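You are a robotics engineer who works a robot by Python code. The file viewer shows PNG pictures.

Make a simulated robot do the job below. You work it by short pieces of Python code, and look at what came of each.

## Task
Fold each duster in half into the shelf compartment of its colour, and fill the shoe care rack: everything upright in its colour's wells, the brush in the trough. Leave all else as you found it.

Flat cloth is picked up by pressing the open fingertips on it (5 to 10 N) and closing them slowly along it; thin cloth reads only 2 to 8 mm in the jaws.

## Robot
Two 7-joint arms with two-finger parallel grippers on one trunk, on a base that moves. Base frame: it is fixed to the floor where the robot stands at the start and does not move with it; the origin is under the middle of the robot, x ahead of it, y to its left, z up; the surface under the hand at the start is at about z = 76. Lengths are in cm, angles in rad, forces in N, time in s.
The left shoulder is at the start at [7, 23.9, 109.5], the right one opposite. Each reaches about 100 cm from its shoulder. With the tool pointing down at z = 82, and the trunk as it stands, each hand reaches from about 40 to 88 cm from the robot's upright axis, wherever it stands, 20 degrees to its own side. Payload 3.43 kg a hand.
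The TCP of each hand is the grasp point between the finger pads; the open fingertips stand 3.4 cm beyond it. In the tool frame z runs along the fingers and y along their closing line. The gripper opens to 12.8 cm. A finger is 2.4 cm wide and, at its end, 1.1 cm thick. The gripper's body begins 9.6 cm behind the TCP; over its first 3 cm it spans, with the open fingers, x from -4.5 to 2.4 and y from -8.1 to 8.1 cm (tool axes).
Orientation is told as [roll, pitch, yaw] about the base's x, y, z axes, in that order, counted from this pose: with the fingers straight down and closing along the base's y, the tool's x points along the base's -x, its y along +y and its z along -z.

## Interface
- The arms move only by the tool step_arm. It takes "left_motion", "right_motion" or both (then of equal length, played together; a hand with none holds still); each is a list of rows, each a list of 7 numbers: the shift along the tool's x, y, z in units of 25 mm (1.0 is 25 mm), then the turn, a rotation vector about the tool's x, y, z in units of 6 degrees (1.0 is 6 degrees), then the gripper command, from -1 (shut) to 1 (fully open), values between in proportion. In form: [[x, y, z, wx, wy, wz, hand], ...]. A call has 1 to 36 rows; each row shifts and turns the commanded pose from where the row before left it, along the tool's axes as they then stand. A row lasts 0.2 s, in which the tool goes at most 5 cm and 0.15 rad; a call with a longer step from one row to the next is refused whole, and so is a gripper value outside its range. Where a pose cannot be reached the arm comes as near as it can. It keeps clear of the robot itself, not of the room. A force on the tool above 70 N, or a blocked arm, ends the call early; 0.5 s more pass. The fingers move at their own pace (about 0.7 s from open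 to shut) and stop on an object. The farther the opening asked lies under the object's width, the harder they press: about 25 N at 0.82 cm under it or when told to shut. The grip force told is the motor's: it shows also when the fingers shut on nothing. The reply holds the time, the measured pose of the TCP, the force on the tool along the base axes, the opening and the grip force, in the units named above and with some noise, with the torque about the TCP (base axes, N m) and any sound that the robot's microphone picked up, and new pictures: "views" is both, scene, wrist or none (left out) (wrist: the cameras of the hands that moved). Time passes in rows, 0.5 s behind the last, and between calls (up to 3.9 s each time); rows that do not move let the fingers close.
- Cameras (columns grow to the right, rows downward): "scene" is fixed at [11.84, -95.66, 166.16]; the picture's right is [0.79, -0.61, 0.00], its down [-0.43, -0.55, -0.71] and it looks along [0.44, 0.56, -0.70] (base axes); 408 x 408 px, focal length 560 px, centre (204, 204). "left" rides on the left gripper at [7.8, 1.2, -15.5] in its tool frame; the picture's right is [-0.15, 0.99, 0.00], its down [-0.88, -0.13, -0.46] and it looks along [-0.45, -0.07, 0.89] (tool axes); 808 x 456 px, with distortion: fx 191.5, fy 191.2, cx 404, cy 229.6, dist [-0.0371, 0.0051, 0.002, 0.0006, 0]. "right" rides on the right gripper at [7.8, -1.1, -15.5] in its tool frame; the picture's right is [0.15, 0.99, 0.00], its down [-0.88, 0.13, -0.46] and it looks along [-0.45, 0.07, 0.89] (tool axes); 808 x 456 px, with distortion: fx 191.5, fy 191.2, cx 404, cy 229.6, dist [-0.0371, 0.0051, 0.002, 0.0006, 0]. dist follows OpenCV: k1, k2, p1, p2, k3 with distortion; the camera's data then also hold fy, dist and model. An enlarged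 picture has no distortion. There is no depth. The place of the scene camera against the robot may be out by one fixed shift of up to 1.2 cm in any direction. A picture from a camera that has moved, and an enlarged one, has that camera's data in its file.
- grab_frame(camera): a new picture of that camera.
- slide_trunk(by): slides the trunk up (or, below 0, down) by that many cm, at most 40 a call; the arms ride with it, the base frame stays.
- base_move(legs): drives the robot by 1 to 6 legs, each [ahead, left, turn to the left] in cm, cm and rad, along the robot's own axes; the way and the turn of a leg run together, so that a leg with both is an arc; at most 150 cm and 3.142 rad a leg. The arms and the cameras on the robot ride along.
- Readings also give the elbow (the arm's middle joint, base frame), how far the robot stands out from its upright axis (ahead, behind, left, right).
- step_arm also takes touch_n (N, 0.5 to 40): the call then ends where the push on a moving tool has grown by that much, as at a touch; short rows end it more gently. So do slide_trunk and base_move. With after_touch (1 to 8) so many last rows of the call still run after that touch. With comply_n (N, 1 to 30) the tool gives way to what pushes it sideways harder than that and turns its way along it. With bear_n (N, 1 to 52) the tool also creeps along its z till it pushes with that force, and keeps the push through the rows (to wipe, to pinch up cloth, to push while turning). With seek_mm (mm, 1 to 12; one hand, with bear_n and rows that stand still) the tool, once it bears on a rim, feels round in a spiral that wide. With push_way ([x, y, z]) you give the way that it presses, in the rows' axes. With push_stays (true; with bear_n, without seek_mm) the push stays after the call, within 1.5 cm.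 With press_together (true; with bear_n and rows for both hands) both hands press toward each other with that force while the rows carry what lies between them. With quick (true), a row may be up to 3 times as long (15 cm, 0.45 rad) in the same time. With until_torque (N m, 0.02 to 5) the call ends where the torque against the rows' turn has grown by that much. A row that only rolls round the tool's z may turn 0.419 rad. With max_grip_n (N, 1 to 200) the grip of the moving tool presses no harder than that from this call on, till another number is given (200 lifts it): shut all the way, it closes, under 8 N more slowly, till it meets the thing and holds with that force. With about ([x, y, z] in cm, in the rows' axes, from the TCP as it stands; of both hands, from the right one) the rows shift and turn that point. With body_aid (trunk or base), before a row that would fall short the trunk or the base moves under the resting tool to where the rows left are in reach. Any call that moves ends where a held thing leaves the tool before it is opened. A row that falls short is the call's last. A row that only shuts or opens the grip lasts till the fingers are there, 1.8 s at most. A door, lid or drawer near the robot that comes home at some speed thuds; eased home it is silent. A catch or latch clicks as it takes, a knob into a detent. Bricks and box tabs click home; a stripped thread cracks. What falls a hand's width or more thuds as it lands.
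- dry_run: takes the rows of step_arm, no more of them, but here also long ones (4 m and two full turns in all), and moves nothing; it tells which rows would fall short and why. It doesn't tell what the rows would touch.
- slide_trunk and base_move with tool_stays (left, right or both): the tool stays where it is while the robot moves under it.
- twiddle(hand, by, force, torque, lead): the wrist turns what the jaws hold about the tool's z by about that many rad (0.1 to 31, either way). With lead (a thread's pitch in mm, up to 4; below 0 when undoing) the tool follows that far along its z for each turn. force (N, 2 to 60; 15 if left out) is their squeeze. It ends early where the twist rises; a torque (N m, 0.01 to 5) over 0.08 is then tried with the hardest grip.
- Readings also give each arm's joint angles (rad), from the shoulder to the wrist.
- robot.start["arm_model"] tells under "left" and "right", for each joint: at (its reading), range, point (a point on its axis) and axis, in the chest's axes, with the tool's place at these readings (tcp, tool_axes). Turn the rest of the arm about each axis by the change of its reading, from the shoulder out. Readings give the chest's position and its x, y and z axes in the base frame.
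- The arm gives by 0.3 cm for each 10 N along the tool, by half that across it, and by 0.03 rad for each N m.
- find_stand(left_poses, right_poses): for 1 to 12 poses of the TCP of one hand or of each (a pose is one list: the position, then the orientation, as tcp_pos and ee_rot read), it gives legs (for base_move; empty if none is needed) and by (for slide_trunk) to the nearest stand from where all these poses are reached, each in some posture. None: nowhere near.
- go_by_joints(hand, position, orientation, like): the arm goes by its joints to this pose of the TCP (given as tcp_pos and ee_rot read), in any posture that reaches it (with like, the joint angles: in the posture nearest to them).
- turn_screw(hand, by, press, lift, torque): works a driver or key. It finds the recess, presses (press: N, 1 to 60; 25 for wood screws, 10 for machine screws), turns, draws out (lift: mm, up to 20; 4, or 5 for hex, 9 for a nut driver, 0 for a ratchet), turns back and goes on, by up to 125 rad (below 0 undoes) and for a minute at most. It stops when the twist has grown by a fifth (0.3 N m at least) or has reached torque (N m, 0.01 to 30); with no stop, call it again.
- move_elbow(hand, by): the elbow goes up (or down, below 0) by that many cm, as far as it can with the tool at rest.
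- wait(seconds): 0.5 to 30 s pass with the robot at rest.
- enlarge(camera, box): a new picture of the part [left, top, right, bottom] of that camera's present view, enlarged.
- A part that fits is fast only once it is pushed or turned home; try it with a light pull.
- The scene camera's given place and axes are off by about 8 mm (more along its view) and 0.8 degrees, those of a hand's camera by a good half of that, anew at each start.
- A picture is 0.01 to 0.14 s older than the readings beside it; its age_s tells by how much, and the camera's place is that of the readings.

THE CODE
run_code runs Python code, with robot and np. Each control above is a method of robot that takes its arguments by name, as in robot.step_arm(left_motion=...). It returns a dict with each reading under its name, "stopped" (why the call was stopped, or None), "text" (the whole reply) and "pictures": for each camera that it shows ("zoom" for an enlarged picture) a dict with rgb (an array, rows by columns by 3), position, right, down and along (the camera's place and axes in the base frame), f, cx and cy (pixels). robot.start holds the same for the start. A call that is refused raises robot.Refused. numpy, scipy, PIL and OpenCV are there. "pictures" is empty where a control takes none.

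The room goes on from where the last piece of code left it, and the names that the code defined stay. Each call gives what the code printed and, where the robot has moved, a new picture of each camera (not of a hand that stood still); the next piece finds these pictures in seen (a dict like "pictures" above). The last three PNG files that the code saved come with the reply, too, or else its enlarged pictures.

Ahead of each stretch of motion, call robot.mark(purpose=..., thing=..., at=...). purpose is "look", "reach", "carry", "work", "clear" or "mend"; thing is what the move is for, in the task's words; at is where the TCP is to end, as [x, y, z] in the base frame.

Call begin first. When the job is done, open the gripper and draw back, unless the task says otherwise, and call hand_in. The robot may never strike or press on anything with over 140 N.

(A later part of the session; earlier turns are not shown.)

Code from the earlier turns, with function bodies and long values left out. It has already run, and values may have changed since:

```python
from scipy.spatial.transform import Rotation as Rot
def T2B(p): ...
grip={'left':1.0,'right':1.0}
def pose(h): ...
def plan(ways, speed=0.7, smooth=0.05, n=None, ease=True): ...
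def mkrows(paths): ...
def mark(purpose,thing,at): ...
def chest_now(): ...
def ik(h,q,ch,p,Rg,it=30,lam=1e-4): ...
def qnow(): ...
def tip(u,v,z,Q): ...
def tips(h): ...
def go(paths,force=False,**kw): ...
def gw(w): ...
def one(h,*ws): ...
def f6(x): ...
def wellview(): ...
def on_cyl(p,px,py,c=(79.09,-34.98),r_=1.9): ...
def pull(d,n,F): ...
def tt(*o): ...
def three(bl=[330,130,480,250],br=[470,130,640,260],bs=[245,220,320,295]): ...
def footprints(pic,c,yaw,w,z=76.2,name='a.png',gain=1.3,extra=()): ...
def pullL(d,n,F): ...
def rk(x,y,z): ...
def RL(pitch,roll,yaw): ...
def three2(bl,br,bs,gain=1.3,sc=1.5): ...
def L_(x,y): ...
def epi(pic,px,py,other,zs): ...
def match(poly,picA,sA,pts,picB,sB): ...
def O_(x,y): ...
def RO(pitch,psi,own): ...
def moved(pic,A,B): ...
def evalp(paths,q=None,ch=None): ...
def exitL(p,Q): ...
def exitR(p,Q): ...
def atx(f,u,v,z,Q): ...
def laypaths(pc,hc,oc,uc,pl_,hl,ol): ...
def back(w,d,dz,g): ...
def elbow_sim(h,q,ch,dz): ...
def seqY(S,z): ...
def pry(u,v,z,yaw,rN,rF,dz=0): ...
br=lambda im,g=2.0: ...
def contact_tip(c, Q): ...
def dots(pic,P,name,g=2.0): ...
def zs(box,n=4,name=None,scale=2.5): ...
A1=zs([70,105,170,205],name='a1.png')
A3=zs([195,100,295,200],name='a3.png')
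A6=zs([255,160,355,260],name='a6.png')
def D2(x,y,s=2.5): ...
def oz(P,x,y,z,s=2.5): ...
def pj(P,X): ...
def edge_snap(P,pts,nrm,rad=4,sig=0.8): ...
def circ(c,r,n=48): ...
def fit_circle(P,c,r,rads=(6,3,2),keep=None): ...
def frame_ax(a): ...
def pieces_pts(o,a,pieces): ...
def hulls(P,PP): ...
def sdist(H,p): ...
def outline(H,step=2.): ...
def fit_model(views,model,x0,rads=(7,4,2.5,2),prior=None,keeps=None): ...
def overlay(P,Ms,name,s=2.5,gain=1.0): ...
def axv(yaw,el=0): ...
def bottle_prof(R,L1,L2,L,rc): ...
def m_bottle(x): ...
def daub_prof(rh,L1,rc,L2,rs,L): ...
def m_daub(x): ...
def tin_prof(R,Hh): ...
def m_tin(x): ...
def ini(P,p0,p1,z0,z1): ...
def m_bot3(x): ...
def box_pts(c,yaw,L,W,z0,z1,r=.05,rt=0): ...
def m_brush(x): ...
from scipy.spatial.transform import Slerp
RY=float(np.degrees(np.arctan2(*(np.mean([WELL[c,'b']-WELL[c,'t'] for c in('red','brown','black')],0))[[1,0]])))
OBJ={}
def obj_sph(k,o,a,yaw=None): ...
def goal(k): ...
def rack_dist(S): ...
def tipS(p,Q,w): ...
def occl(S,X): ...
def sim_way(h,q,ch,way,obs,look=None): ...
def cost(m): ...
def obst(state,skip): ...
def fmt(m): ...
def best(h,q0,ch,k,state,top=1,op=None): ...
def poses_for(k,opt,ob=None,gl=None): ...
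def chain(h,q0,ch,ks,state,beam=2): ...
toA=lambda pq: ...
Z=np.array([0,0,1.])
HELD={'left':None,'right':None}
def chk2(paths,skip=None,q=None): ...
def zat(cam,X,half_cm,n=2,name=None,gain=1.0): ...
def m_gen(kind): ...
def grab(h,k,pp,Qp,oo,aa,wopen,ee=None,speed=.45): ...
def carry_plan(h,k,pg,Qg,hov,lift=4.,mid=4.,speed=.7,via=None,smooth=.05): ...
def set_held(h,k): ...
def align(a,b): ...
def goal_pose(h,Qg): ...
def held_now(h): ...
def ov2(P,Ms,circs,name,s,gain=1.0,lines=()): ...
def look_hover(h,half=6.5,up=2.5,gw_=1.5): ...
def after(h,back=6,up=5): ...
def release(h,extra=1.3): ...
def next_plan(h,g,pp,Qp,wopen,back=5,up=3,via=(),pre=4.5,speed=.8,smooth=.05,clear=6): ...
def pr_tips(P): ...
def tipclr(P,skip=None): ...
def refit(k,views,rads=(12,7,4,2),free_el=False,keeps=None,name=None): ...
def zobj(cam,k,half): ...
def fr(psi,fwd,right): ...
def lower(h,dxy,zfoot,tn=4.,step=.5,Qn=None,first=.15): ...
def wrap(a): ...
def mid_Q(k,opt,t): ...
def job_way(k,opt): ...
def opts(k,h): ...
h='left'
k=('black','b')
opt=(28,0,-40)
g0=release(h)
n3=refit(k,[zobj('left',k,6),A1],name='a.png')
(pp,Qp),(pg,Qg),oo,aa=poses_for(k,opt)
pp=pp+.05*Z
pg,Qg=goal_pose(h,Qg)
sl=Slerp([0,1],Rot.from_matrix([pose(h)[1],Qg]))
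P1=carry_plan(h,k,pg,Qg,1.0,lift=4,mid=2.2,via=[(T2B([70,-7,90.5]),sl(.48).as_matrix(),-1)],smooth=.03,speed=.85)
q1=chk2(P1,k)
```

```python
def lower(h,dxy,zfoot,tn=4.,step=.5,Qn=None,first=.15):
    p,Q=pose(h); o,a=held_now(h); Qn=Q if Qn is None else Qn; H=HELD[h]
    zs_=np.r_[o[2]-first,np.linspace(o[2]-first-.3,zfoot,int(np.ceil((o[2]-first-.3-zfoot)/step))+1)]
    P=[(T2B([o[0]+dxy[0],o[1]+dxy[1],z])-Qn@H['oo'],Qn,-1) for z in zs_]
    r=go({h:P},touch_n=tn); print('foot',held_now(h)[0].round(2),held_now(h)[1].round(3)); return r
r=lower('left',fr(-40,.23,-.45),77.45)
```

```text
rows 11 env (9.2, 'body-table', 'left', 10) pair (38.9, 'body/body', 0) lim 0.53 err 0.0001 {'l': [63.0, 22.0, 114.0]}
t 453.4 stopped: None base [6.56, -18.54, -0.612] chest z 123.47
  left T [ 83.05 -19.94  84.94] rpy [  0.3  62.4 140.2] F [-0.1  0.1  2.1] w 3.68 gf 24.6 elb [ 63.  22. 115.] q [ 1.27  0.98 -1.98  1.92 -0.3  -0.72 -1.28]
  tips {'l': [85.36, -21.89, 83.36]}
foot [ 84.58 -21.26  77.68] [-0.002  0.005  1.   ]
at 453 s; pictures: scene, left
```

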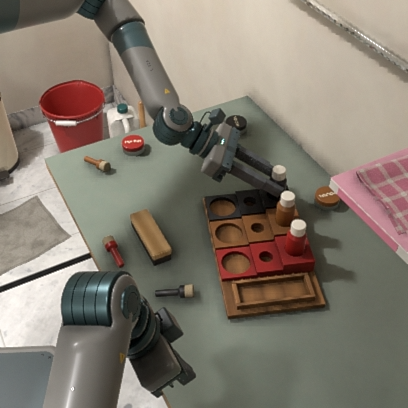

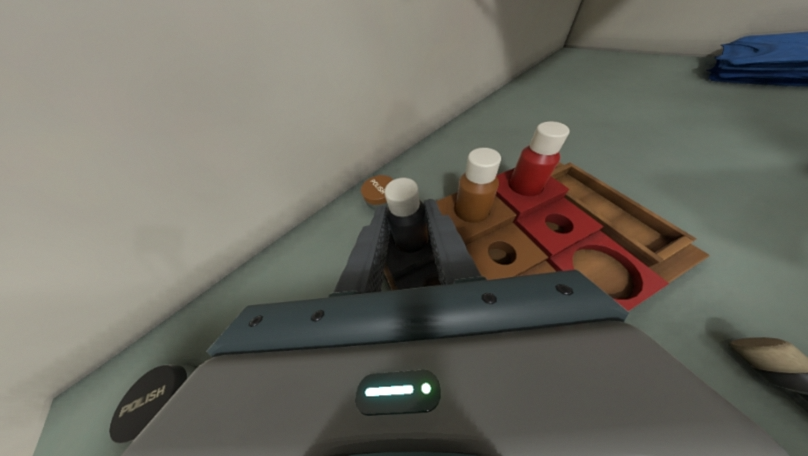

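```python
OBJ['black','b']=goal(('black','b'))
q0=after('left'); ch=chest_now()
def opts(k,h):
    if k[1] in'bd': return [(th,own,hh,dn) for th in(15,25,36) for own in(0,180) for hh in((-65,-45,-25) if h=='left' else(-20,5,35)) for dn in(0,1,-1)]
    if k[1]=='t': return [(th,ps,own,hh) for th in(6,18) for ps in(-60,-25,10) for own in(0,180) for hh in(RY,)]+[(th,ps,own,RY-90) for th in(0,) for ps in(-120,-90) for own in(0,)]
    y=OBJ[k]['yaw']; return [(th,y+a,own,RY) for a in(0,-180) for own in(0,180) for th in(8,15)]
for r in best('left',q0,ch,('brown','d'),OBJ,8): print(r[0],r[1],fmt(r[3]),r[2].round(1))
for order in ([('brown','d'),('red','t'),('black','t'),('brown','t')],[('red','t'),('brown','d'),('black','t'),('brown','t')],[('black','t'),('brown','t'),('red','t'),('brown','d')]):
    b1,_=chain('left',q0,ch,order,OBJ,beam=2)
```

```text
12.66 (36.0, 0.0, -65.0, -1.0) lim 0.01 q4 1.93 q6 0.09 env (9.1, 'body-table') it 5.37 body 24.20 trav 7.64 occ 13.25 [ 1.6  1.1 -2.2  2.1 -0.3 -0.4 -1.4]
13.18 (25.0, 180.0, -65.0, 1.0) lim 0.00 q4 1.86 q6 0.18 env (2.2, 'cam-table') it 4.19 body 23.60 trav 7.74 occ 13.12 [ 0.3  1.1 -0.8  2.1  0.6 -0.2  0.4]
13.28 (25.0, 180.0, -45.0, 1.0) lim 0.00 q4 2.02 q6 0.24 env (2.2, 'cam-table') it 2.03 body 21.70 trav 8.22 occ 11.79 [ 0.8  1.1 -1.5  2.3 -0.4 -0.9  1.6]
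13.29 (36.0, 0.0, -45.0, -1.0) lim 0.00 q4 2.08 q6 0.09 env (9.1, 'body-table') it 5.58 body 23.20 trav 8.12 occ 11.27 [ 1.8  0.8 -2.6  2.3 -0.3 -1.1 -1. ]
13.29 (36.0, 180.0, -65.0, 1.0) lim 0.00 q4 1.93 q6 0.03 env (6.4, 'cam-table') it 5.37 body 25.40 trav 7.74 occ 13.25 [ 0.9  1.2 -1.4  2.1  0.4 -0.4  0.8]
14.13 (36.0, 180.0, -45.0, 1.0) lim 0.00 q4 2.08 q6 0.03 env (6.4, 'cam-table') it 4.76 body 22.90 trav 8.59 occ 11.27 [ 1.2  1.1 -1.9  2.3 -0.1 -1.   1.6]
14.63 (36.0, 0.0, -65.0, 0.0) lim 0.00 q4 1.93 q6 0.09 env (8.0, 'upper-table') it 5.37 body 18.90 trav 9.46 occ 13.25 [ 0.1  0.8 -0.2  2.1  1.  -0.9  3. ]
16.06 (36.0, 0.0, -65.0, 1.0) lim 0.00 q4 1.93 q6 0.09 env (8.1, 'upper-table') it 5.37 body 18.90 trav 10.90 occ 13.25 [ 0.1  0.8 -0.2  2.1  1.  -0.9  3. ]
   ('brown', 'd') (25.0, 180.0, -65.0, 1.0) lim 0.00 q4 1.86 q6 0.18 env (2.2, 'cam-table') it 4.19 body 23.60 trav 7.74 occ 13.12 q [ 0.3  1.1 -0.8  2.1  0.6 -0.2  0.4]
   ('red', 't') (0.0, -90.0, 0.0, -110.3) lim 0.24 q4 1.67 q6 0.32 env (11.3, 'wrist-shelf') it 4.33 body 19.10 trav 4.28 occ 5.26 q [ 1.2  0.5 -1.3  1.8  1.3 -1.8 -0.3]
   ('black', 't') (18.0, 10.0, 180.0, -20.3) lim 0.27 q4 1.48 q6 1.11 env (6.0, 'cam-bwall') it 5.61 body 21.80 trav 3.08 occ 3.51 q [ 1.3  0.9 -1.4  2.2  1.1 -1.5 -1.8]
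   ('brown', 't') (18.0, -25.0, 180.0, -20.3) lim 0.36 q4 1.04 q6 1.12 env (2.7, 'cam-bwall') it 2.01 body 20.50 trav 3.13 occ 2.80 q [ 1.3  0.7 -1.4  2.2  1.  -1.6 -1.7]
  total 25.3
   ('red', 't') (0.0, -120.0, 0.0, -110.3) lim 0.14 q4 1.67 q6 0.97 env (11.2, 'wrist-shelf') it 4.33 body 20.50 trav 3.82 occ 5.26 q [ 1.6  0.5 -1.8  1.8  1.6 -1.4 -0.2]
   ('brown', 'd') (15.0, 0.0, -45.0, -1.0) lim 0.02 q4 1.93 q6 0.53 env (3.7, 'body-table') it 2.41 body 20.70 trav 5.64 occ 11.99 q [ 1.3  0.9 -2.4  2.2 -0.9 -1.2 -1. ]
   ('black', 't') (6.0, -60.0, 0.0, -20.3) lim 0.27 q4 1.16 q6 1.11 env (2.5, 'wrist-rail') it 5.64 body 20.50 trav 4.35 occ 3.32 q [ 1.5  0.9 -1.7  2.   1.4 -1.4  1.2]
   ('brown', 't') (18.0, -25.0, 0.0, -20.3) lim 0.36 q4 1.04 q6 1.01 env (4.2, 'wrist-rail') it 2.01 body 20.90 trav 2.95 occ 2.80 q [ 1.5  0.7 -1.7  2.2  1.1 -1.4  1.5]
  total 22.9
   ('black', 't') (18.0, 10.0, 180.0, -20.3) lim 0.29 q4 1.48 q6 0.80 env (6.0, 'cam-bwall') it 5.61 body 24.30 trav 3.18 occ 3.51 q [ 1.9  0.9 -2.2  2.2  1.1 -1.1 -1.6]
   ('brown', 't') (18.0, -25.0, 0.0, -20.3) lim 0.36 q4 1.04 q6 0.95 env (4.2, 'wrist-rail') it 2.01 body 21.00 trav 3.76 occ 2.80 q [ 1.6  0.7 -1.9  2.2  1.1 -1.3  1.6]
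   ('red', 't') (0.0, -90.0, 0.0, -110.3) lim 0.24 q4 1.67 q6 1.06 env (11.2, 'wrist-shelf') it 4.33 body 20.40 trav 4.26 occ 5.26 q [ 1.7  0.5 -1.9  1.8  1.6 -1.3 -0.2]
   ('brown', 'd') (25.0, 0.0, -65.0, -1.0) lim 0.04 q4 1.87 q6 0.34 env (6.3, 'body-table') it 2.92 body 22.50 trav 6.31 occ 13.12 q [ 1.4  1.2 -2.1  2.1 -1.  -0.4 -0.9]
  total 21.6
at 453 s; pictures: none, as the robot has not moved
```

```python
def poses_for(k,opt,ob=None,gl=None):
    ob=ob or OBJ[k]; gl=gl or goal(k); o,a=ob['o'],ob['a']
    if k[1] in'bd':
        th,own,hh=opt[:3]; ya=np.degrees(np.arctan2(a[1],a[0])); el=np.degrees(np.arcsin(a[2]))
        Qp=RO(th,ya+180,own); s=(6.3-th/45*1.0) if k[1]=='b' else 5.1
        t=o+s*a; t[2]=max(76.2+1.2*np.sin(np.radians(th)),76.9 if k[1]=='b' else 0)
        Qg=RO(90-th-el,hh,own+180)
    else:
        th,ps,own,hh=opt; Qp=RO(th,ps,own); t=o+[0,0,(1.35 if k[1]=='t' else 1.7)+1.2*np.sin(np.radians(abs(th)))]; Qg=RO(th,hh,own)
        if k[1]=='t': t=t+axv(np.radians(ps))*min(.6,th/30)
    pp=tip(*t,Qp)[0]; oo=Qp.T@(T2B(o)-pp); aa=Qp.T@T2B(a)
    assert (Qg@aa)[2]>.9999,(k,opt,Qg@aa)
    return (pp,Qp),(T2B(gl['o'])-Qg@oo,Qg),oo,aa
def opts(k,h):
    if k[1] in'bd': return [(th,own,hh,dn) for th in(25,36,45) for own in(0,180) for hh in((-65,-45,-25) if h=='left' else(-20,5,30)) for dn in(0,1,-1)]
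    if k[1]=='t': return [(th,ps,own,RY) for th in(10,18,25) for ps in(-40,-20,5) for own in(0,180)]
    y=OBJ[k]['yaw']; return [(th,y+a,own,RY) for a in(0,-180) for own in(0,180) for th in(8,15)]
for r in best('left',q0,ch,('black','t'),OBJ,6): print(r[0],r[1],fmt(r[3]),r[2].round(1))
r=best('left',q0,ch,('black','t'),OBJ,1)[0]; s_=dict(OBJ); s_['black','t']=goal(('black','t'))
for r in best('left',r[2],ch,('brown','t'),s_,8): print(r[0],r[1],fmt(r[3]),r[2].round(1))
```

```text
3.8 (18.0, -40.0, 0.0, -20.3) lim 0.34 q4 1.35 q6 0.89 env (6.7, 'wrist-rail') it 5.61 body 24.70 trav 3.80 occ 3.36 [ 1.4  0.9 -1.5  2.2  1.1 -1.5  1.3]
3.87 (25.0, 5.0, 180.0, -20.3) lim 0.23 q4 1.57 q6 0.75 env (8.4, 'cam-bwall') it 5.46 body 24.50 trav 3.02 occ 3.80 [ 1.8  0.9 -2.2  2.3  0.9 -1.2 -1.5]
4.0 (18.0, 5.0, 180.0, -20.3) lim 0.24 q4 1.46 q6 0.75 env (5.7, 'cam-bwall') it 5.61 body 24.10 trav 3.30 occ 3.36 [ 1.9  0.8 -2.2  2.2  1.1 -1.1 -1.6]
4.79 (25.0, -40.0, 0.0, -20.3) lim 0.23 q4 1.42 q6 0.71 env (7.9, 'finger-bwall') it 5.46 body 24.80 trav 3.94 occ 3.79 [ 1.3  1.  -1.6  2.3  0.9 -1.4  1.4]
5.15 (10.0, 5.0, 180.0, -20.3) lim 0.18 q4 1.32 q6 0.74 env (2.9, 'cam-bwall') it 5.66 body 23.40 trav 3.63 occ 3.26 [ 2.   0.8 -2.3  2.   1.4 -1.  -1.8]
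7.53 (25.0, -20.0, 180.0, -20.3) lim 0.00 q4 1.52 q6 0.42 env (8.9, 'cam-bwall') it 5.46 body 24.00 trav 3.93 occ 3.80 [ 1.9  0.8 -2.3  2.3  0.9 -1.1 -1.4]
3.14 (18.0, -20.0, 0.0, -20.3) lim 0.37 q4 1.02 q6 1.09 env (4.1, 'wrist-rail') it 2.30 body 20.50 trav 3.14 occ 2.64 [ 1.4  0.8 -1.6  2.1  1.1 -1.5  1.5]
3.38 (18.0, -40.0, 0.0, -20.3) lim 0.37 q4 0.99 q6 1.02 env (3.1, 'body-bwall') it 2.02 body 20.80 trav 3.38 occ 2.64 [ 1.4  0.8 -1.6  2.1  1.1 -1.5  1.5]
3.91 (25.0, -20.0, 0.0, -20.3) lim 0.26 q4 1.17 q6 1.01 env (5.6, 'finger-bwall') it 1.61 body 21.20 trav 2.90 occ 3.15 [ 1.3  0.8 -1.5  2.2  0.9 -1.6  1.6]
4.24 (25.0, -40.0, 0.0, -20.3) lim 0.26 q4 1.14 q6 0.90 env (3.7, 'finger-bwall') it 1.57 body 21.60 trav 3.17 occ 3.15 [ 1.3  0.8 -1.6  2.2  0.9 -1.6  1.6]
4.51 (18.0, 5.0, 0.0, -20.3) lim 0.37 q4 0.96 q6 1.21 env (4.3, 'wrist-rail') it 1.13 body 19.70 trav 3.20 occ 2.64 [ 1.4  0.8 -1.5  2.1  1.1 -1.5  1.5]
4.94 (10.0, -20.0, 0.0, -20.3) lim 0.49 q4 0.79 q6 1.19 env (1.6, 'wrist-rail') it 2.85 body 19.50 trav 3.54 occ 2.53 [ 1.4  0.7 -1.5  2.   1.2 -1.5  1.4]
5.19 (18.0, -20.0, 180.0, -20.3) lim 0.37 q4 1.02 q6 0.94 env (2.1, 'cam-bwall') it 2.30 body 20.80 trav 4.29 occ 2.64 [ 1.7  0.7 -1.9  2.1  1.1 -1.3 -1.5]
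5.28 (10.0, 5.0, 0.0, -20.3) lim 0.48 q4 0.75 q6 1.25 env (1.7, 'wrist-rail') it 1.71 body 19.00 trav 3.54 occ 2.53 [ 1.4  0.7 -1.5  2.   1.2 -1.5  1.4]
at 453 s; pictures: none, as the robot has not moved
```

```python
h='left'; k=('black','t'); opt=(18,-48,0,RY)
(pp,Qp),(pg,Qg),oo,aa=poses_for(k,opt)
Hs=HELD[h]; gs=grip[h]; HELD[h]=None; grip[h]=g0
P1=next_plan(h,g0,pp,Qp,8.5,back=6.5,up=3,clear=2.5,pre=4,smooth=.025,speed=.9); q1=chk2(P1); print(tipclr(P1)); print(q1[h].round(2)); pr_tips(P1)
HELD[h]=Hs; grip[h]=gs
print(robot.dry_run(**mkrows(P1))['text'])
```

```text
{'env': (6.3, 'wrist-rail', 'left', 24), 'pair': (38.9, 'body/body', 1), 'lim': 0.35, 'err': 0.0, 'q6': 0.73, 'dq': 0.1, 'body': 26.0} rows 27
{'left': {'hand': (3.4, 'finger', 0), 'tips': (0.4, 0)}}
[0.4, 1.6, 3.6, 3.8, 3.7, 3.9, 4.3, 5.0, 6.0, 7.1, 8.4, 9.8, 11.3, 11.0, 10.2, 9.6, 9.1, 8.6, 8.2, 7.8, 7.5, 7.2, 7.0, 6.8, 6.4, 5.1, 4.4]
[ 1.27  1.22 -1.56  1.38  1.6  -0.98 -0.27]
[[85, -21, 84], [83, -20, 87], [82, -18, 89], [82, -17, 89], [82, -15, 89], [83, -14, 89], [84, -13, 89], [84, -12, 89], [85, -10, 88], [85, -9, 88], [86, -8, 88], [86, -7, 88], [87, -6, 87], [87, -4, 87], [88, -3, 87], [88, -2, 87], [88, -1, 87], [89, 0, 86], [89, 1, 86], [90, 2, 86], [90, 3, 86], [90, 4, 86], [91, 5, 85], [91, 6, 85], [92, 7, 85], [92, 8, 84], [92, 8, 83]]
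every row is in reach
at 453 s; pictures: scene
```

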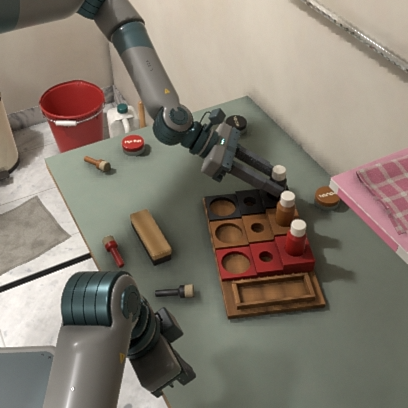

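```python
mark('clear','black bottle',pose(h)[0]-6*pose(h)[1][:,2]+3*Z); g0=release(h)
P1=next_plan(h,g0,pp,Qp,8.5,back=6.5,up=3,clear=2.5,pre=4,smooth=.025,speed=.9)
mark('reach','black tin',pp); go(P1)
n=refit(k,[zobj('left',k,5),A3],name='a.png')
A9=zs([195,175,345,325],name='a9.png')
```

```text
released ('black', 'b') 5.1 [ 0.2 -0.3  0.7]
rows 27 env (6.3, 'wrist-rail', 'left', 24) pair (38.9, 'body/body', 2) lim 0.36 err 0.0002 {'l': [58.0, 30.0, 118.0]}
t 460.5 stopped: None base [6.56, -18.54, -0.612] chest z 123.91
  left T [91.16  8.98 85.98] rpy [ -0.1 -17.7 -48. ] F [-0.6  0.3 -0.2] w 8.5 gf 0.0 elb [ 58.  30. 119.] q [ 1.25  1.23 -1.54  1.38  1.6  -0.98 -0.28]
  tips {'l': [91.85, 8.2, 82.74]}
('black', 't') o [91.54  8.46 76.03] d [-0.04  0.29  0.03] [] was [] res 0.27
at 461 s; pictures: scene, left, a.png, a9.png
```

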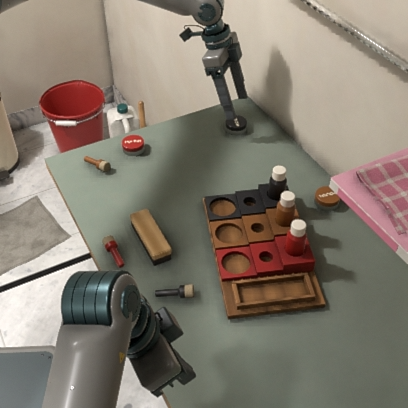

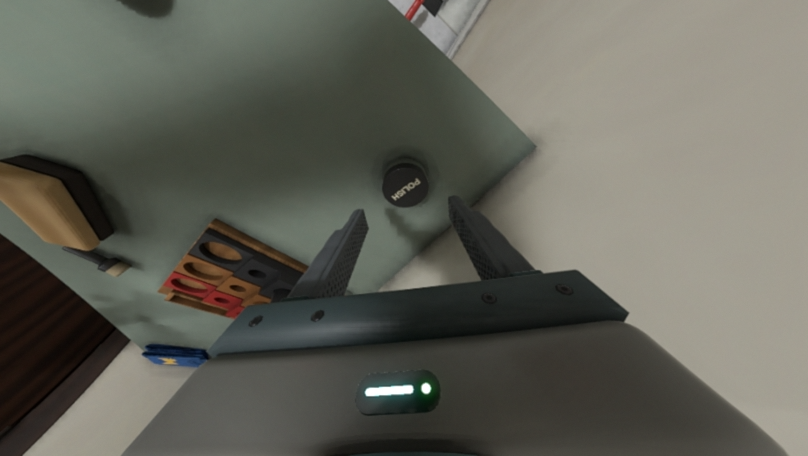

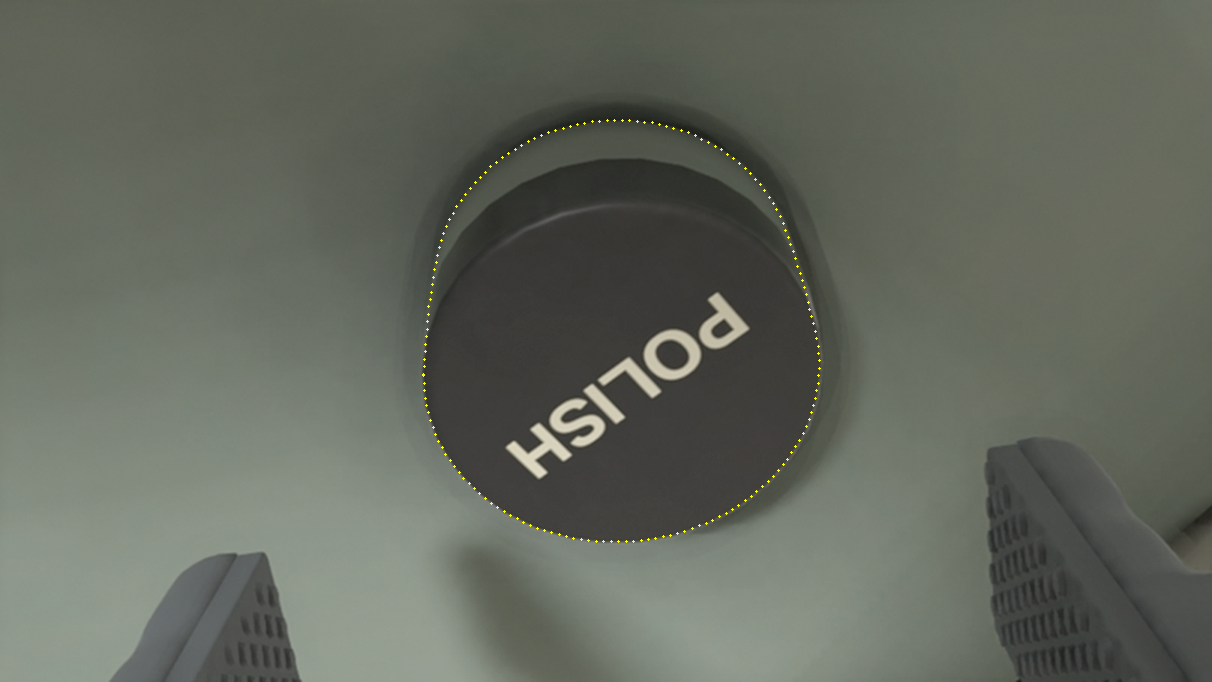

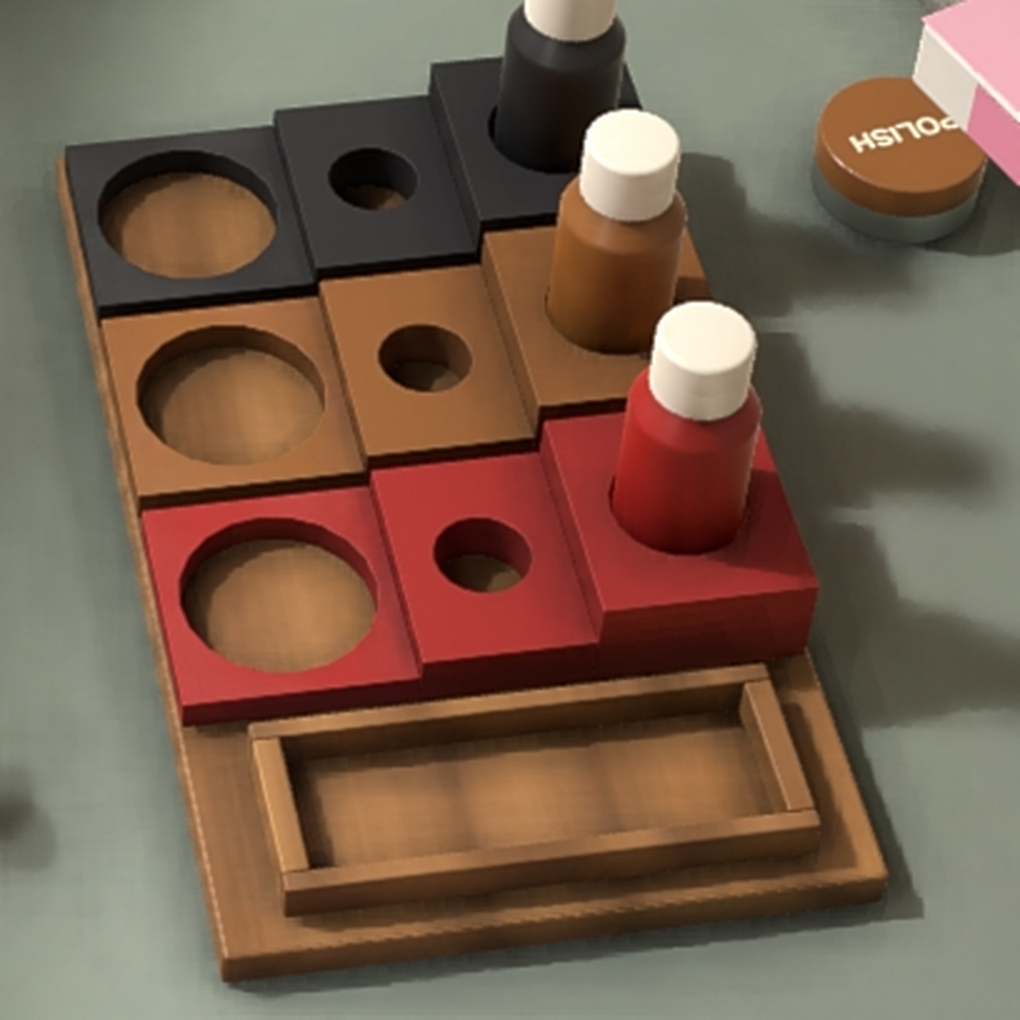

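```python
n['o'][2]=76.0; OBJ[k]=n
(pp,Qp),(pg,Qg),oo,aa=poses_for(k,opt)
mark('reach','black tin',pp); grab(h,k,pp,Qp,oo,aa,8.0); set_held(h,k); pg,Qg=goal_pose(h,Qg); print(tips(h).round(2))
sl=Slerp([0,1],Rot.from_matrix([pose(h)[1],Qg]))
P1=carry_plan(h,k,pg,Qg,.9,lift=4,mid=2.2,via=[(T2B([78,-4,87.5]),sl(.55).as_matrix(),-1)],smooth=.05,speed=.7); q1=chk2(P1,k); print(q1[h].round(2)); pr_tips(P1)
mark('carry','black tin',pg); go(P1); V=look_hover('left',up=1.5,gw_=1.9)
```

```text
{'env': (6.4, 'body-bwall', 'left', 0), 'pair': (50.9, 'upper/body', 4), 'lim': 1.0, 'err': 0.0, 'q6': 0.88, 'dq': 0.03, 'body': 27.0} rows 5
{'left': {'hand': (6.4, 'finger', 4), 'tips': (1.5, 4)}}
rows 5 env (6.4, 'body-bwall', 'left', 0) pair (50.9, 'upper/body', 4) lim 1.00 err 0.0001 {'l': [58.0, 28.0, 116.0]}
t 462.0 stopped: None base [6.56, -18.54, -0.612] chest z 123.91
  left T [91.13  8.62 80.72] rpy [ -0.  -18.  -48.2] F [0.3 0.2 0.3] w 8.12 gf 0.0 elb [ 58.  29. 117.] q [ 1.16  1.18 -1.54  1.31  1.61 -0.88 -0.31]
  tips {'l': [91.83, 7.83, 77.49]}
t 463.0 stopped: None base [6.56, -18.54, -0.612] chest z 123.91
  left T [91.12  8.65 80.76] rpy [ -0.2 -18.  -48.1] F [-0.3  0.1  0.1] w 5.43 gf 24.7 elb [ 58.  29. 116.] q [ 1.16  1.18 -1.54  1.31  1.61 -0.89 -0.31]
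[91.82  7.86 77.53]
{'env': (6.5, 'body-bwall', 'left', 0), 'pair': (33.3, 'body/body', 13), 'lim': 0.46, 'err': 0.0, 'q6': 0.9, 'dq': 0.18, 'body': 25.0} rows 14
{'left': {'hand': (7.2, 'finger', 0), 'tips': (2.2, 0), 'hl': [0.8, 2.8, 4.1, 4.7, 5.1, 5.6, 6.1, 6.4, 6.2, 4.2, 3.2, 2.8, 1.7, 0.9]}}
[ 1.2   0.9  -1.58  2.03  0.92 -1.32  1.31]
[[92, 8, 78], [91, 7, 81], [90, 6, 82], [88, 4, 82], [86, 2, 83], [83, 0, 83], [81, -3, 84], [79, -5, 84], [78, -8, 84], [77, -10, 84], [75, -13, 83], [74, -16, 83], [74, -17, 82], [74, -17, 81]]
rows 14 env (6.5, 'body-bwall', 'left', 0) pair (33.3, 'body/body', 13) lim 0.46 err 0.0001 {'l': [64.0, 19.0, 113.0]}
t 467.0 stopped: None base [6.56, -18.54, -0.612] chest z 123.61
  left T [ 72.92 -17.03  83.98] rpy [  0.1 -18.3 -20.2] F [ 0.1 -0.3 -0.8] w 5.43 gf 25.3 elb [ 64.  19. 114.] q [ 1.23  0.91 -1.61  2.05  0.92 -1.31  1.33]
  tips {'l': [73.93, -17.39, 80.75]}
model foot [ 73.34 -17.17  79.22] axis [-0.004 -0.     1.   ] well [ 73.16 -17.18  78.66   2.94]
at 467 s; pictures: scene, left, a.png, b.png
```

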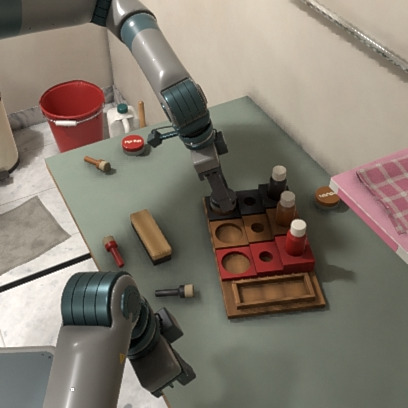

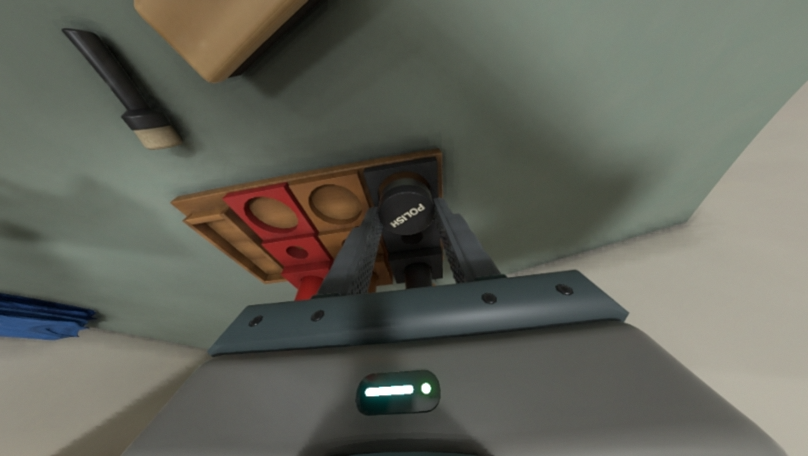

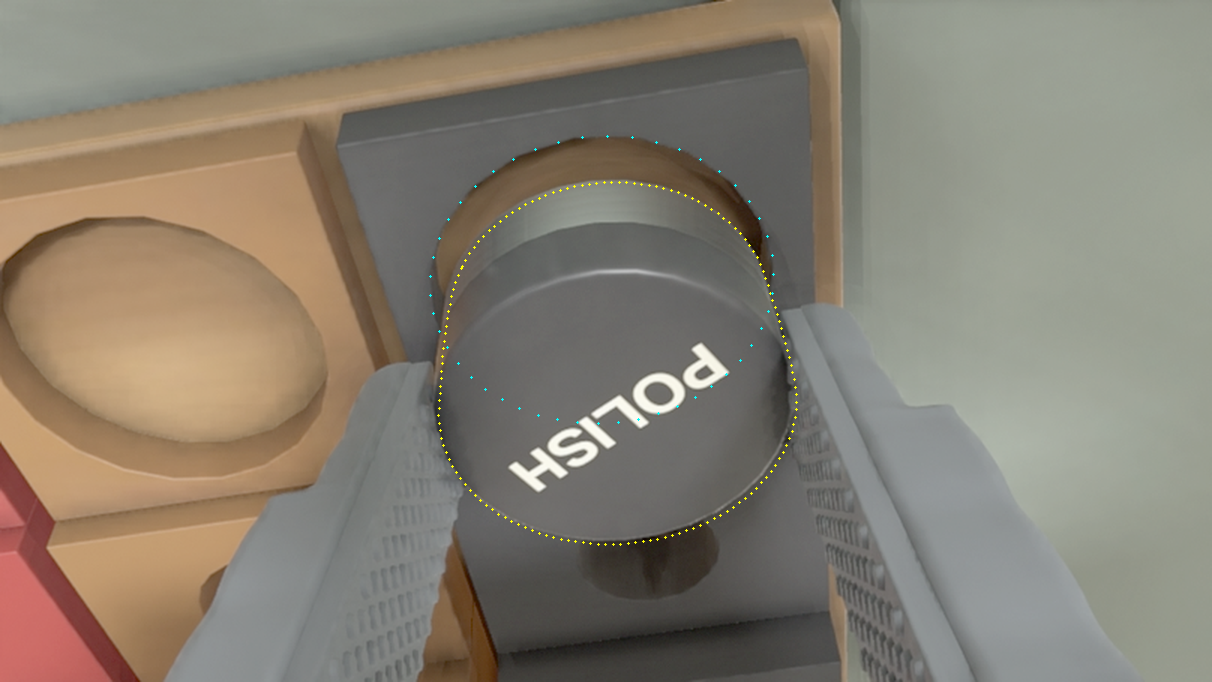

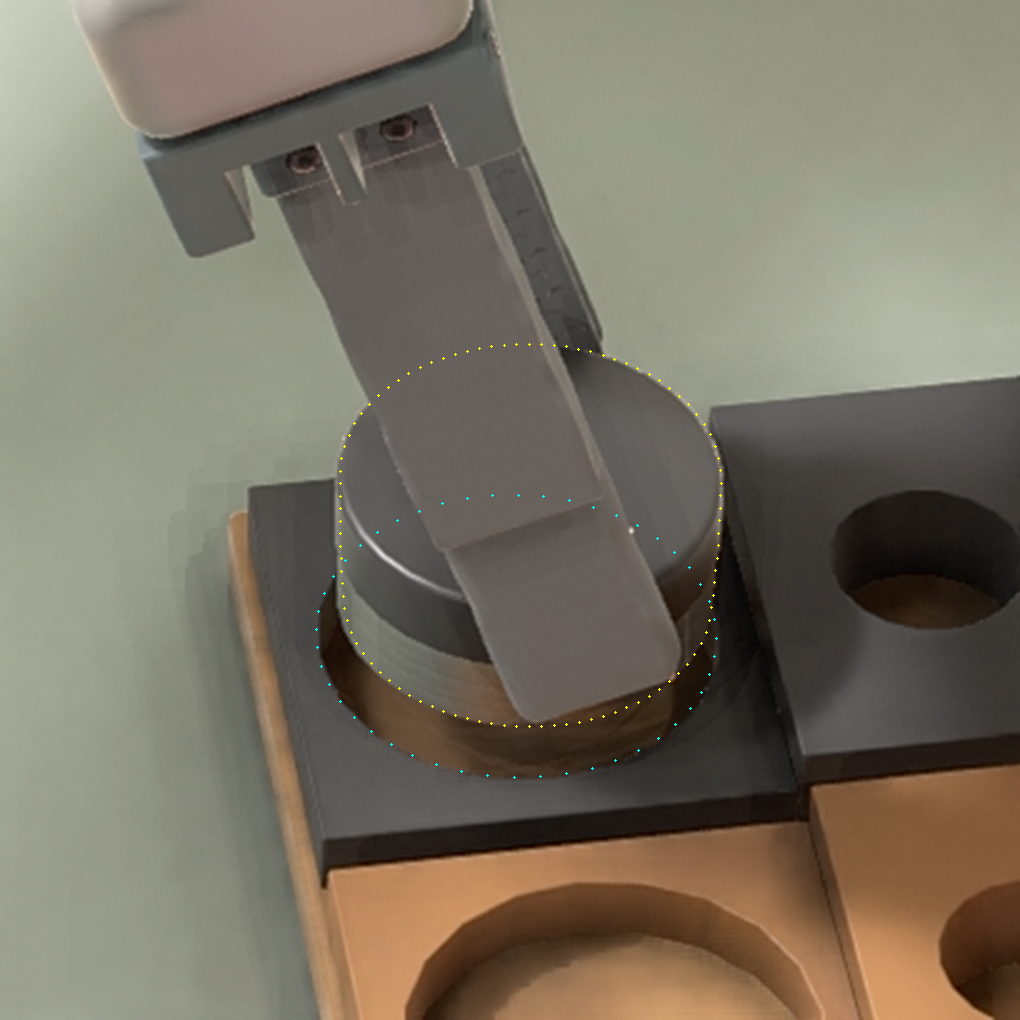

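```python
r=lower('left',[-.14,-.02],77.45,step=.4)
k2=('brown','t'); s_=dict(OBJ); s_[k]=goal(k); q0=ik(h,qnow()[h],chest_now(),pose(h)[0]+6*Z,pose(h)[1])[0]
for r in best('left',q0,chest_now(),k2,s_,4): print(r[0],r[1],fmt(r[3]),r[2].round(1))
```

```text
rows 6 env (14.0, 'body-table', 'left', 5) pair (33.3, 'body/body', 0) lim 0.48 err 0.0000 {'l': [64.0, 18.0, 113.0]}
t 468.6 stopped: None base [6.56, -18.54, -0.612] chest z 123.61
  left T [ 72.74 -17.04  82.41] rpy [  0.2 -18.3 -20.2] F [ 0.1  0.1 -1.5] w 5.43 gf 25.3 elb [ 64.  18. 113.] q [ 1.2   0.9  -1.62  2.03  0.88 -1.29  1.34]
  tips {'l': [73.75, -17.4, 79.18]}
foot [ 73.16 -17.18  77.65] [-0.005 -0.001  1.   ]
3.05 (18.0, -20.0, 0.0, -20.3) lim 0.37 q4 1.02 q6 1.08 env (4.1, 'wrist-rail') it 2.30 body 20.60 trav 3.05 occ 2.64 [ 1.4  0.8 -1.6  2.1  1.1 -1.5  1.5]
3.29 (18.0, -40.0, 0.0, -20.3) lim 0.37 q4 0.99 q6 1.01 env (3.1, 'body-bwall') it 2.02 body 20.90 trav 3.29 occ 2.64 [ 1.4  0.8 -1.6  2.1  1.1 -1.5  1.5]
3.84 (25.0, -20.0, 0.0, -20.3) lim 0.26 q4 1.17 q6 1.00 env (5.6, 'finger-bwall') it 1.61 body 21.20 trav 2.79 occ 3.15 [ 1.3  0.8 -1.6  2.3  0.9 -1.6  1.6]
4.18 (25.0, -40.0, 0.0, -20.3) lim 0.26 q4 1.14 q6 0.89 env (3.7, 'finger-bwall') it 1.57 body 21.70 trav 3.08 occ 3.15 [ 1.3  0.8 -1.6  2.3  0.9 -1.5  1.6]
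at 469 s; pictures: scene, left
```

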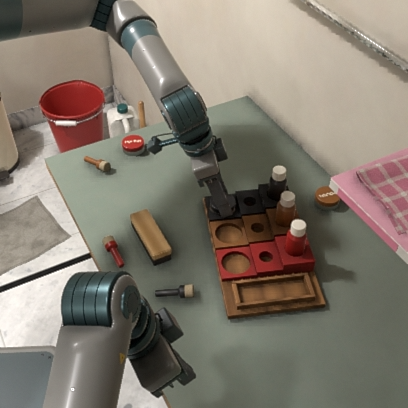

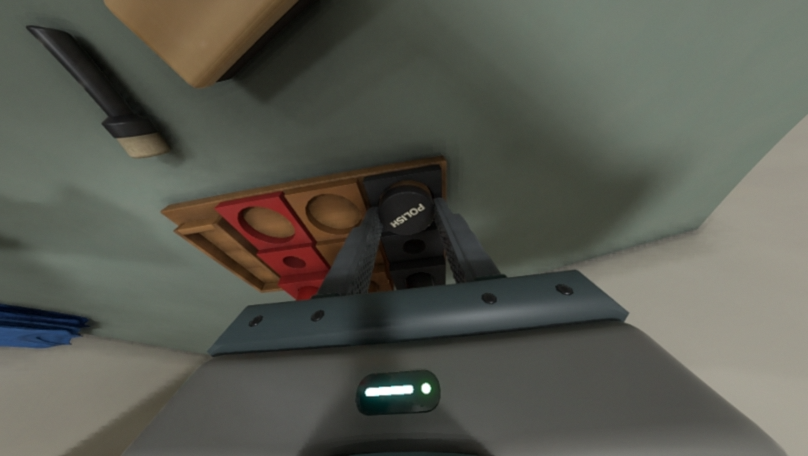

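```python
k=('brown','t'); opt=(17,RY,0,RY); OBJ[k]['o'][:2]=[95.88,-25.15]
(pp,Qp),(pg,Qg),oo,aa=poses_for(k,opt)
mark('clear','black tin',pose(h)[0]+8*Z); g0=release(h,1.1)
p,Q=pose(h)
W=one(h,(p+5*Z,Q,g0),(*tip(78,-19,91.5,Qp),gw(7.5)),(*tip(92.5,-24,91.5,Qp),gw(8.3)),(*tip(95.8,-25.1,86,Qp),gw(8.3)),(pp+4.5*Z,Qp,gw(8.3)))
P1=plan(W,speed=.7,smooth=.04); q1=chk2(P1); print(tipclr(P1)); pr_tips(P1)
```

```text
released ('black', 't') 6.63 [-0.1  0.4  0.8]
{'env': (2.6, 'wrist-rail', 'left', 10), 'pair': (33.0, 'body/body', 1), 'lim': 0.45, 'err': 0.0, 'q6': 1.16, 'dq': 0.13, 'body': 21.0} rows 14
{'left': {'hand': (5.0, 'finger', 0), 'tips': (0.8, 0)}}
[0.8, 2.7, 5.4, 7.1, 6.5, 5.2, 4.2, 4.2, 5.6, 7.3, 8.3, 7.1, 4.9, 4.0]
[[74, -17, 80], [74, -17, 83], [75, -18, 86], [76, -18, 88], [78, -19, 91], [81, -20, 91], [84, -21, 91], [87, -22, 91], [90, -23, 91], [92, -24, 91], [94, -25, 88], [96, -25, 86], [96, -25, 83], [96, -25, 82]]
at 469 s; pictures: scene, left
```

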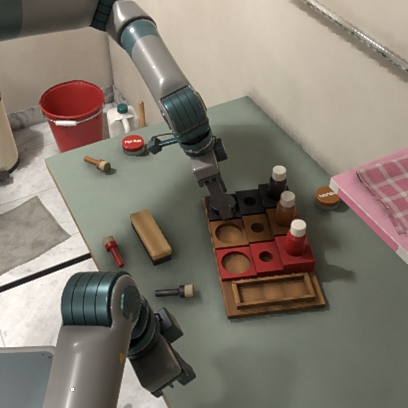

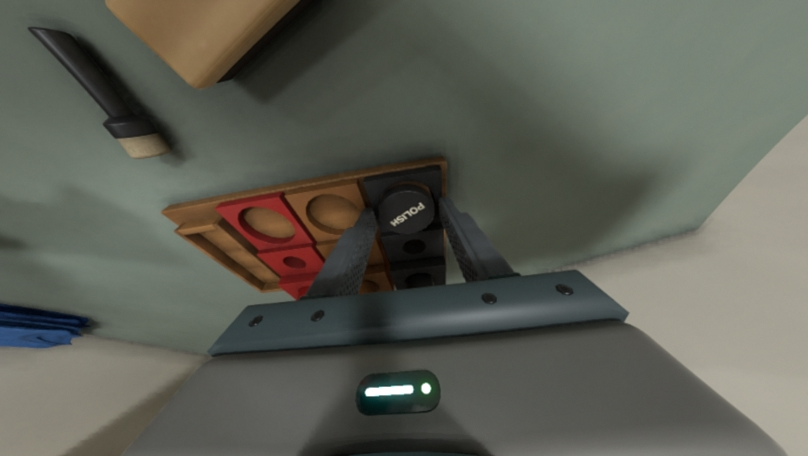

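```python
Qv=RO(22,RY,0)
W=one(h,(p+5*Z,Q,g0),(*tip(78,-19,91,Qv),gw(7.5)),(*tip(92,-24,91,Qv),gw(8.3)),(*tip(95.6,-25.1,86,RO(19,RY,0)),gw(8.3)),(pp+4.5*Z,Qp,gw(8.3)))
P1=plan(W,speed=.7,smooth=.04); q1=chk2(P1); print(tipclr(P1))
mark('reach','brown tin',pp); go(P1)
n=refit(k,[zobj('left',k,5),A6],name='a.png',keeps=[None,lambda p:~((p[:,0]>290)&(p[:,1]<165))])
```

```text
{'env': (3.9, 'wrist-rail', 'left', 10), 'pair': (33.0, 'body/body', 1), 'lim': 0.44, 'err': 0.0, 'q6': 1.16, 'dq': 0.15, 'body': 21.0} rows 13
{'left': {'hand': (5.1, 'finger', 0), 'tips': (0.9, 0)}}
[0.9, 2.9, 5.7, 6.8, 5.8, 4.2, 3.5, 4.4, 6.4, 7.6, 7.2, 4.9, 4.0]
rows 13 env (3.9, 'wrist-rail', 'left', 10) pair (33.0, 'body/body', 1) lim 0.44 err 0.0000 {'l': [68.0, 3.0, 114.0]}
t 472.2 stopped: None base [6.56, -18.54, -0.612] chest z 123.72
  left T [ 95.58 -25.07  85.49] rpy [ -0.  -16.9 -20.3] F [-0.8 -0.3  0.1] w 8.24 gf 0.1 elb [ 68.   3. 115.] q [ 1.33  0.55 -1.53  1.09  1.24 -1.16  0.68]
  tips {'l': [96.5, -25.42, 82.24]}
('brown', 't') o [ 95.97 -25.07  76.04] d [0.09 0.08 0.04] [] was [] res 0.28
at 472 s; pictures: scene, left, a.png
```

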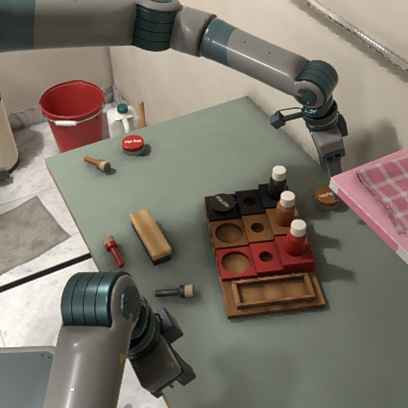

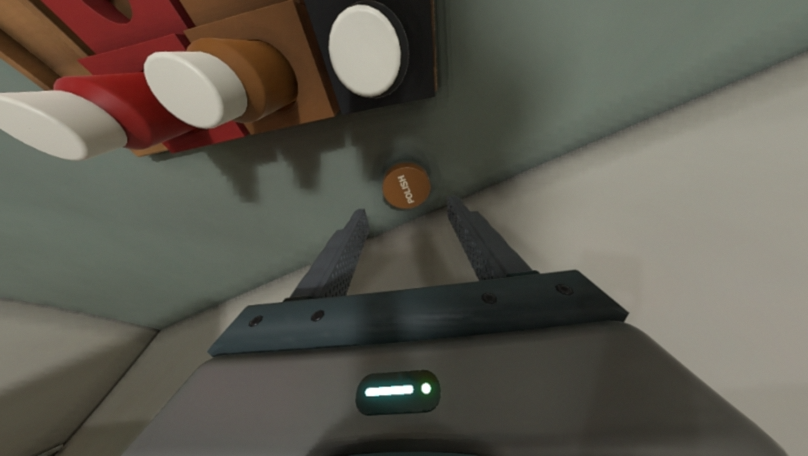

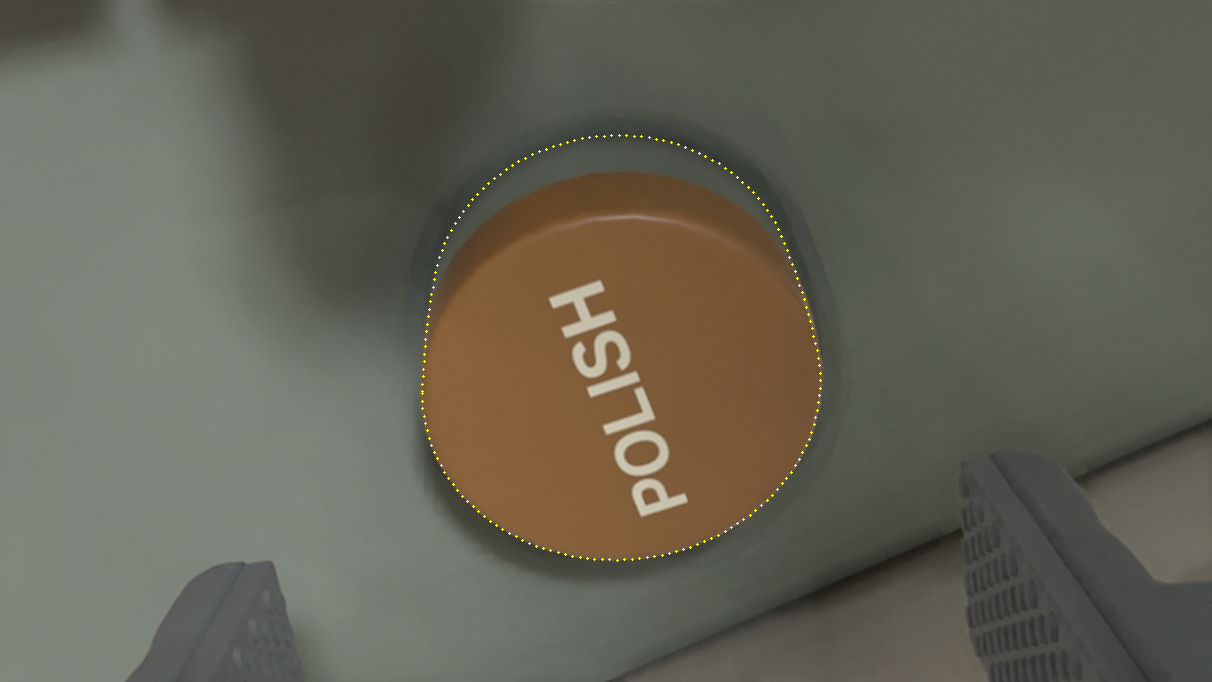

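```python
n['o'][2]=76.0; OBJ[k]=n
(pp,Qp),(pg,Qg),oo,aa=poses_for(k,opt); pp=pp+.05*Z
mark('reach','brown tin',pp); grab(h,k,pp,Qp,oo,aa,8.0); set_held(h,k); pg,Qg=goal_pose(h,Qg); print(tips(h).round(2))
Qv=RO(21,RY,0)
P1=carry_plan(h,k,pg,Qg,1.0,lift=4,mid=3.5,via=[(*tip(95,-25,87,Qv),-1),(*tip(91.3,-24.8,92.3,Qv),-1),(*tip(77,-24.8,92.3,Qv),-1),(*tip(72,-24.9,88,Qg),-1)],smooth=.035,speed=.7); q1=chk2(P1,k); print(q1[h].round(2)); pr_tips(P1)
```

```text
{'env': (4.7, 'finger-bwall', 'left', 0), 'pair': (43.7, 'upper/body', 3), 'lim': 0.86, 'err': 0.0, 'q6': 1.09, 'dq': 0.03, 'body': 20.0} rows 4
{'left': {'hand': (3.6, 'cam', 3), 'tips': (1.5, 3)}}
rows 4 env (4.7, 'finger-bwall', 'left', 0) pair (43.7, 'upper/body', 3) lim 0.86 err 0.0001 {'l': [67.0, 2.0, 112.0]}
t 473.4 stopped: None base [6.56, -18.54, -0.612] chest z 123.72
  left T [ 95.22 -24.92  81.08] rpy [  0.  -16.8 -20.5] F [-0.5  0.6  0.7] w 8.07 gf 0.1 elb [ 67.   3. 112.] q [ 1.26  0.52 -1.52  1.02  1.21 -1.1   0.66]
  tips {'l': [96.15, -25.27, 77.83]}
t 474.3 stopped: None base [6.56, -18.54, -0.612] chest z 123.72
  left T [ 95.23 -24.87  81.06] rpy [  0.  -16.8 -20.5] F [-0.2 -0.2  0.6] w 5.34 gf 24.2 elb [ 67.   3. 112.] q [ 1.26  0.52 -1.52  1.02  1.21 -1.1   0.66]
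[ 96.15 -25.22  77.81]
{'env': (4.5, 'wrist-rail', 'left', 3), 'pair': (25.9, 'body/body', 12), 'lim': 0.47, 'err': 0.0, 'q6': 1.12, 'dq': 0.12, 'body': 21.0} rows 15
{'left': {'hand': (4.8, 'cam', 0), 'tips': (2.2, 14), 'hl': [0.8, 3.4, 6.2, 6.1, 5.0, 4.0, 2.6, 2.3, 2.6, 3.4, 4.3, 5.9, 4.1, 2.0, 1.0]}}
[ 1.24  0.73 -1.61  2.01  0.94 -1.4   1.44]
[[96, -25, 79], [96, -25, 81], [96, -25, 85], [94, -25, 88], [93, -25, 90], [90, -25, 92], [87, -25, 92], [84, -25, 92], [80, -25, 92], [77, -25, 92], [75, -25, 90], [72, -25, 88], [71, -25, 85], [71, -25, 82], [71, -25, 81]]
at 474 s; pictures: scene, left
```

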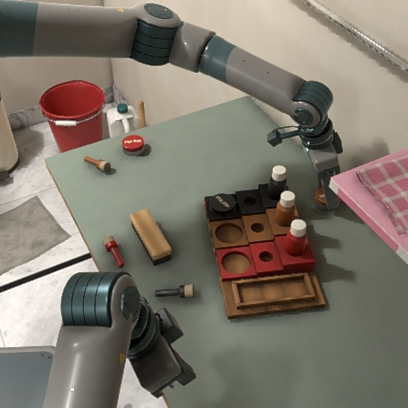

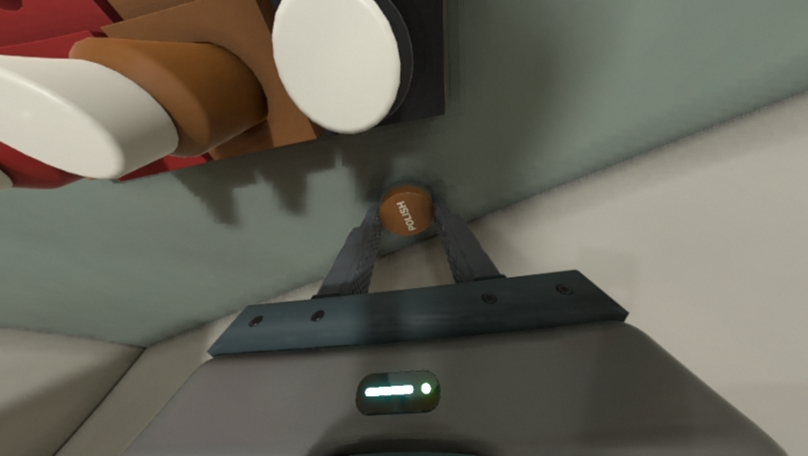

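```python
mark('carry','brown tin',pg); go(P1); V=look_hover('left',up=1.5,gw_=1.5)
```

```text
rows 15 env (4.5, 'wrist-rail', 'left', 3) pair (25.9, 'body/body', 12) lim 0.47 err 0.0001 {'l': [66.0, 11.0, 112.0]}
t 477.8 stopped: None base [6.56, -18.54, -0.612] chest z 123.67
  left T [ 70.   -24.68  84.43] rpy [ -0.1 -17.1 -20. ] F [-0.3 -0.7 -0.4] w 5.34 gf 25.0 elb [ 66.  11. 112.] q [ 1.24  0.72 -1.61  2.01  0.93 -1.4   1.45]
  tips {'l': [70.94, -25.02, 81.18]}
model foot [ 70.74 -24.95  79.37] axis [-0.004  0.003  1.   ] well [ 70.45 -24.69  78.65   2.93]
at 478 s; pictures: scene, left, a.png, b.png
```

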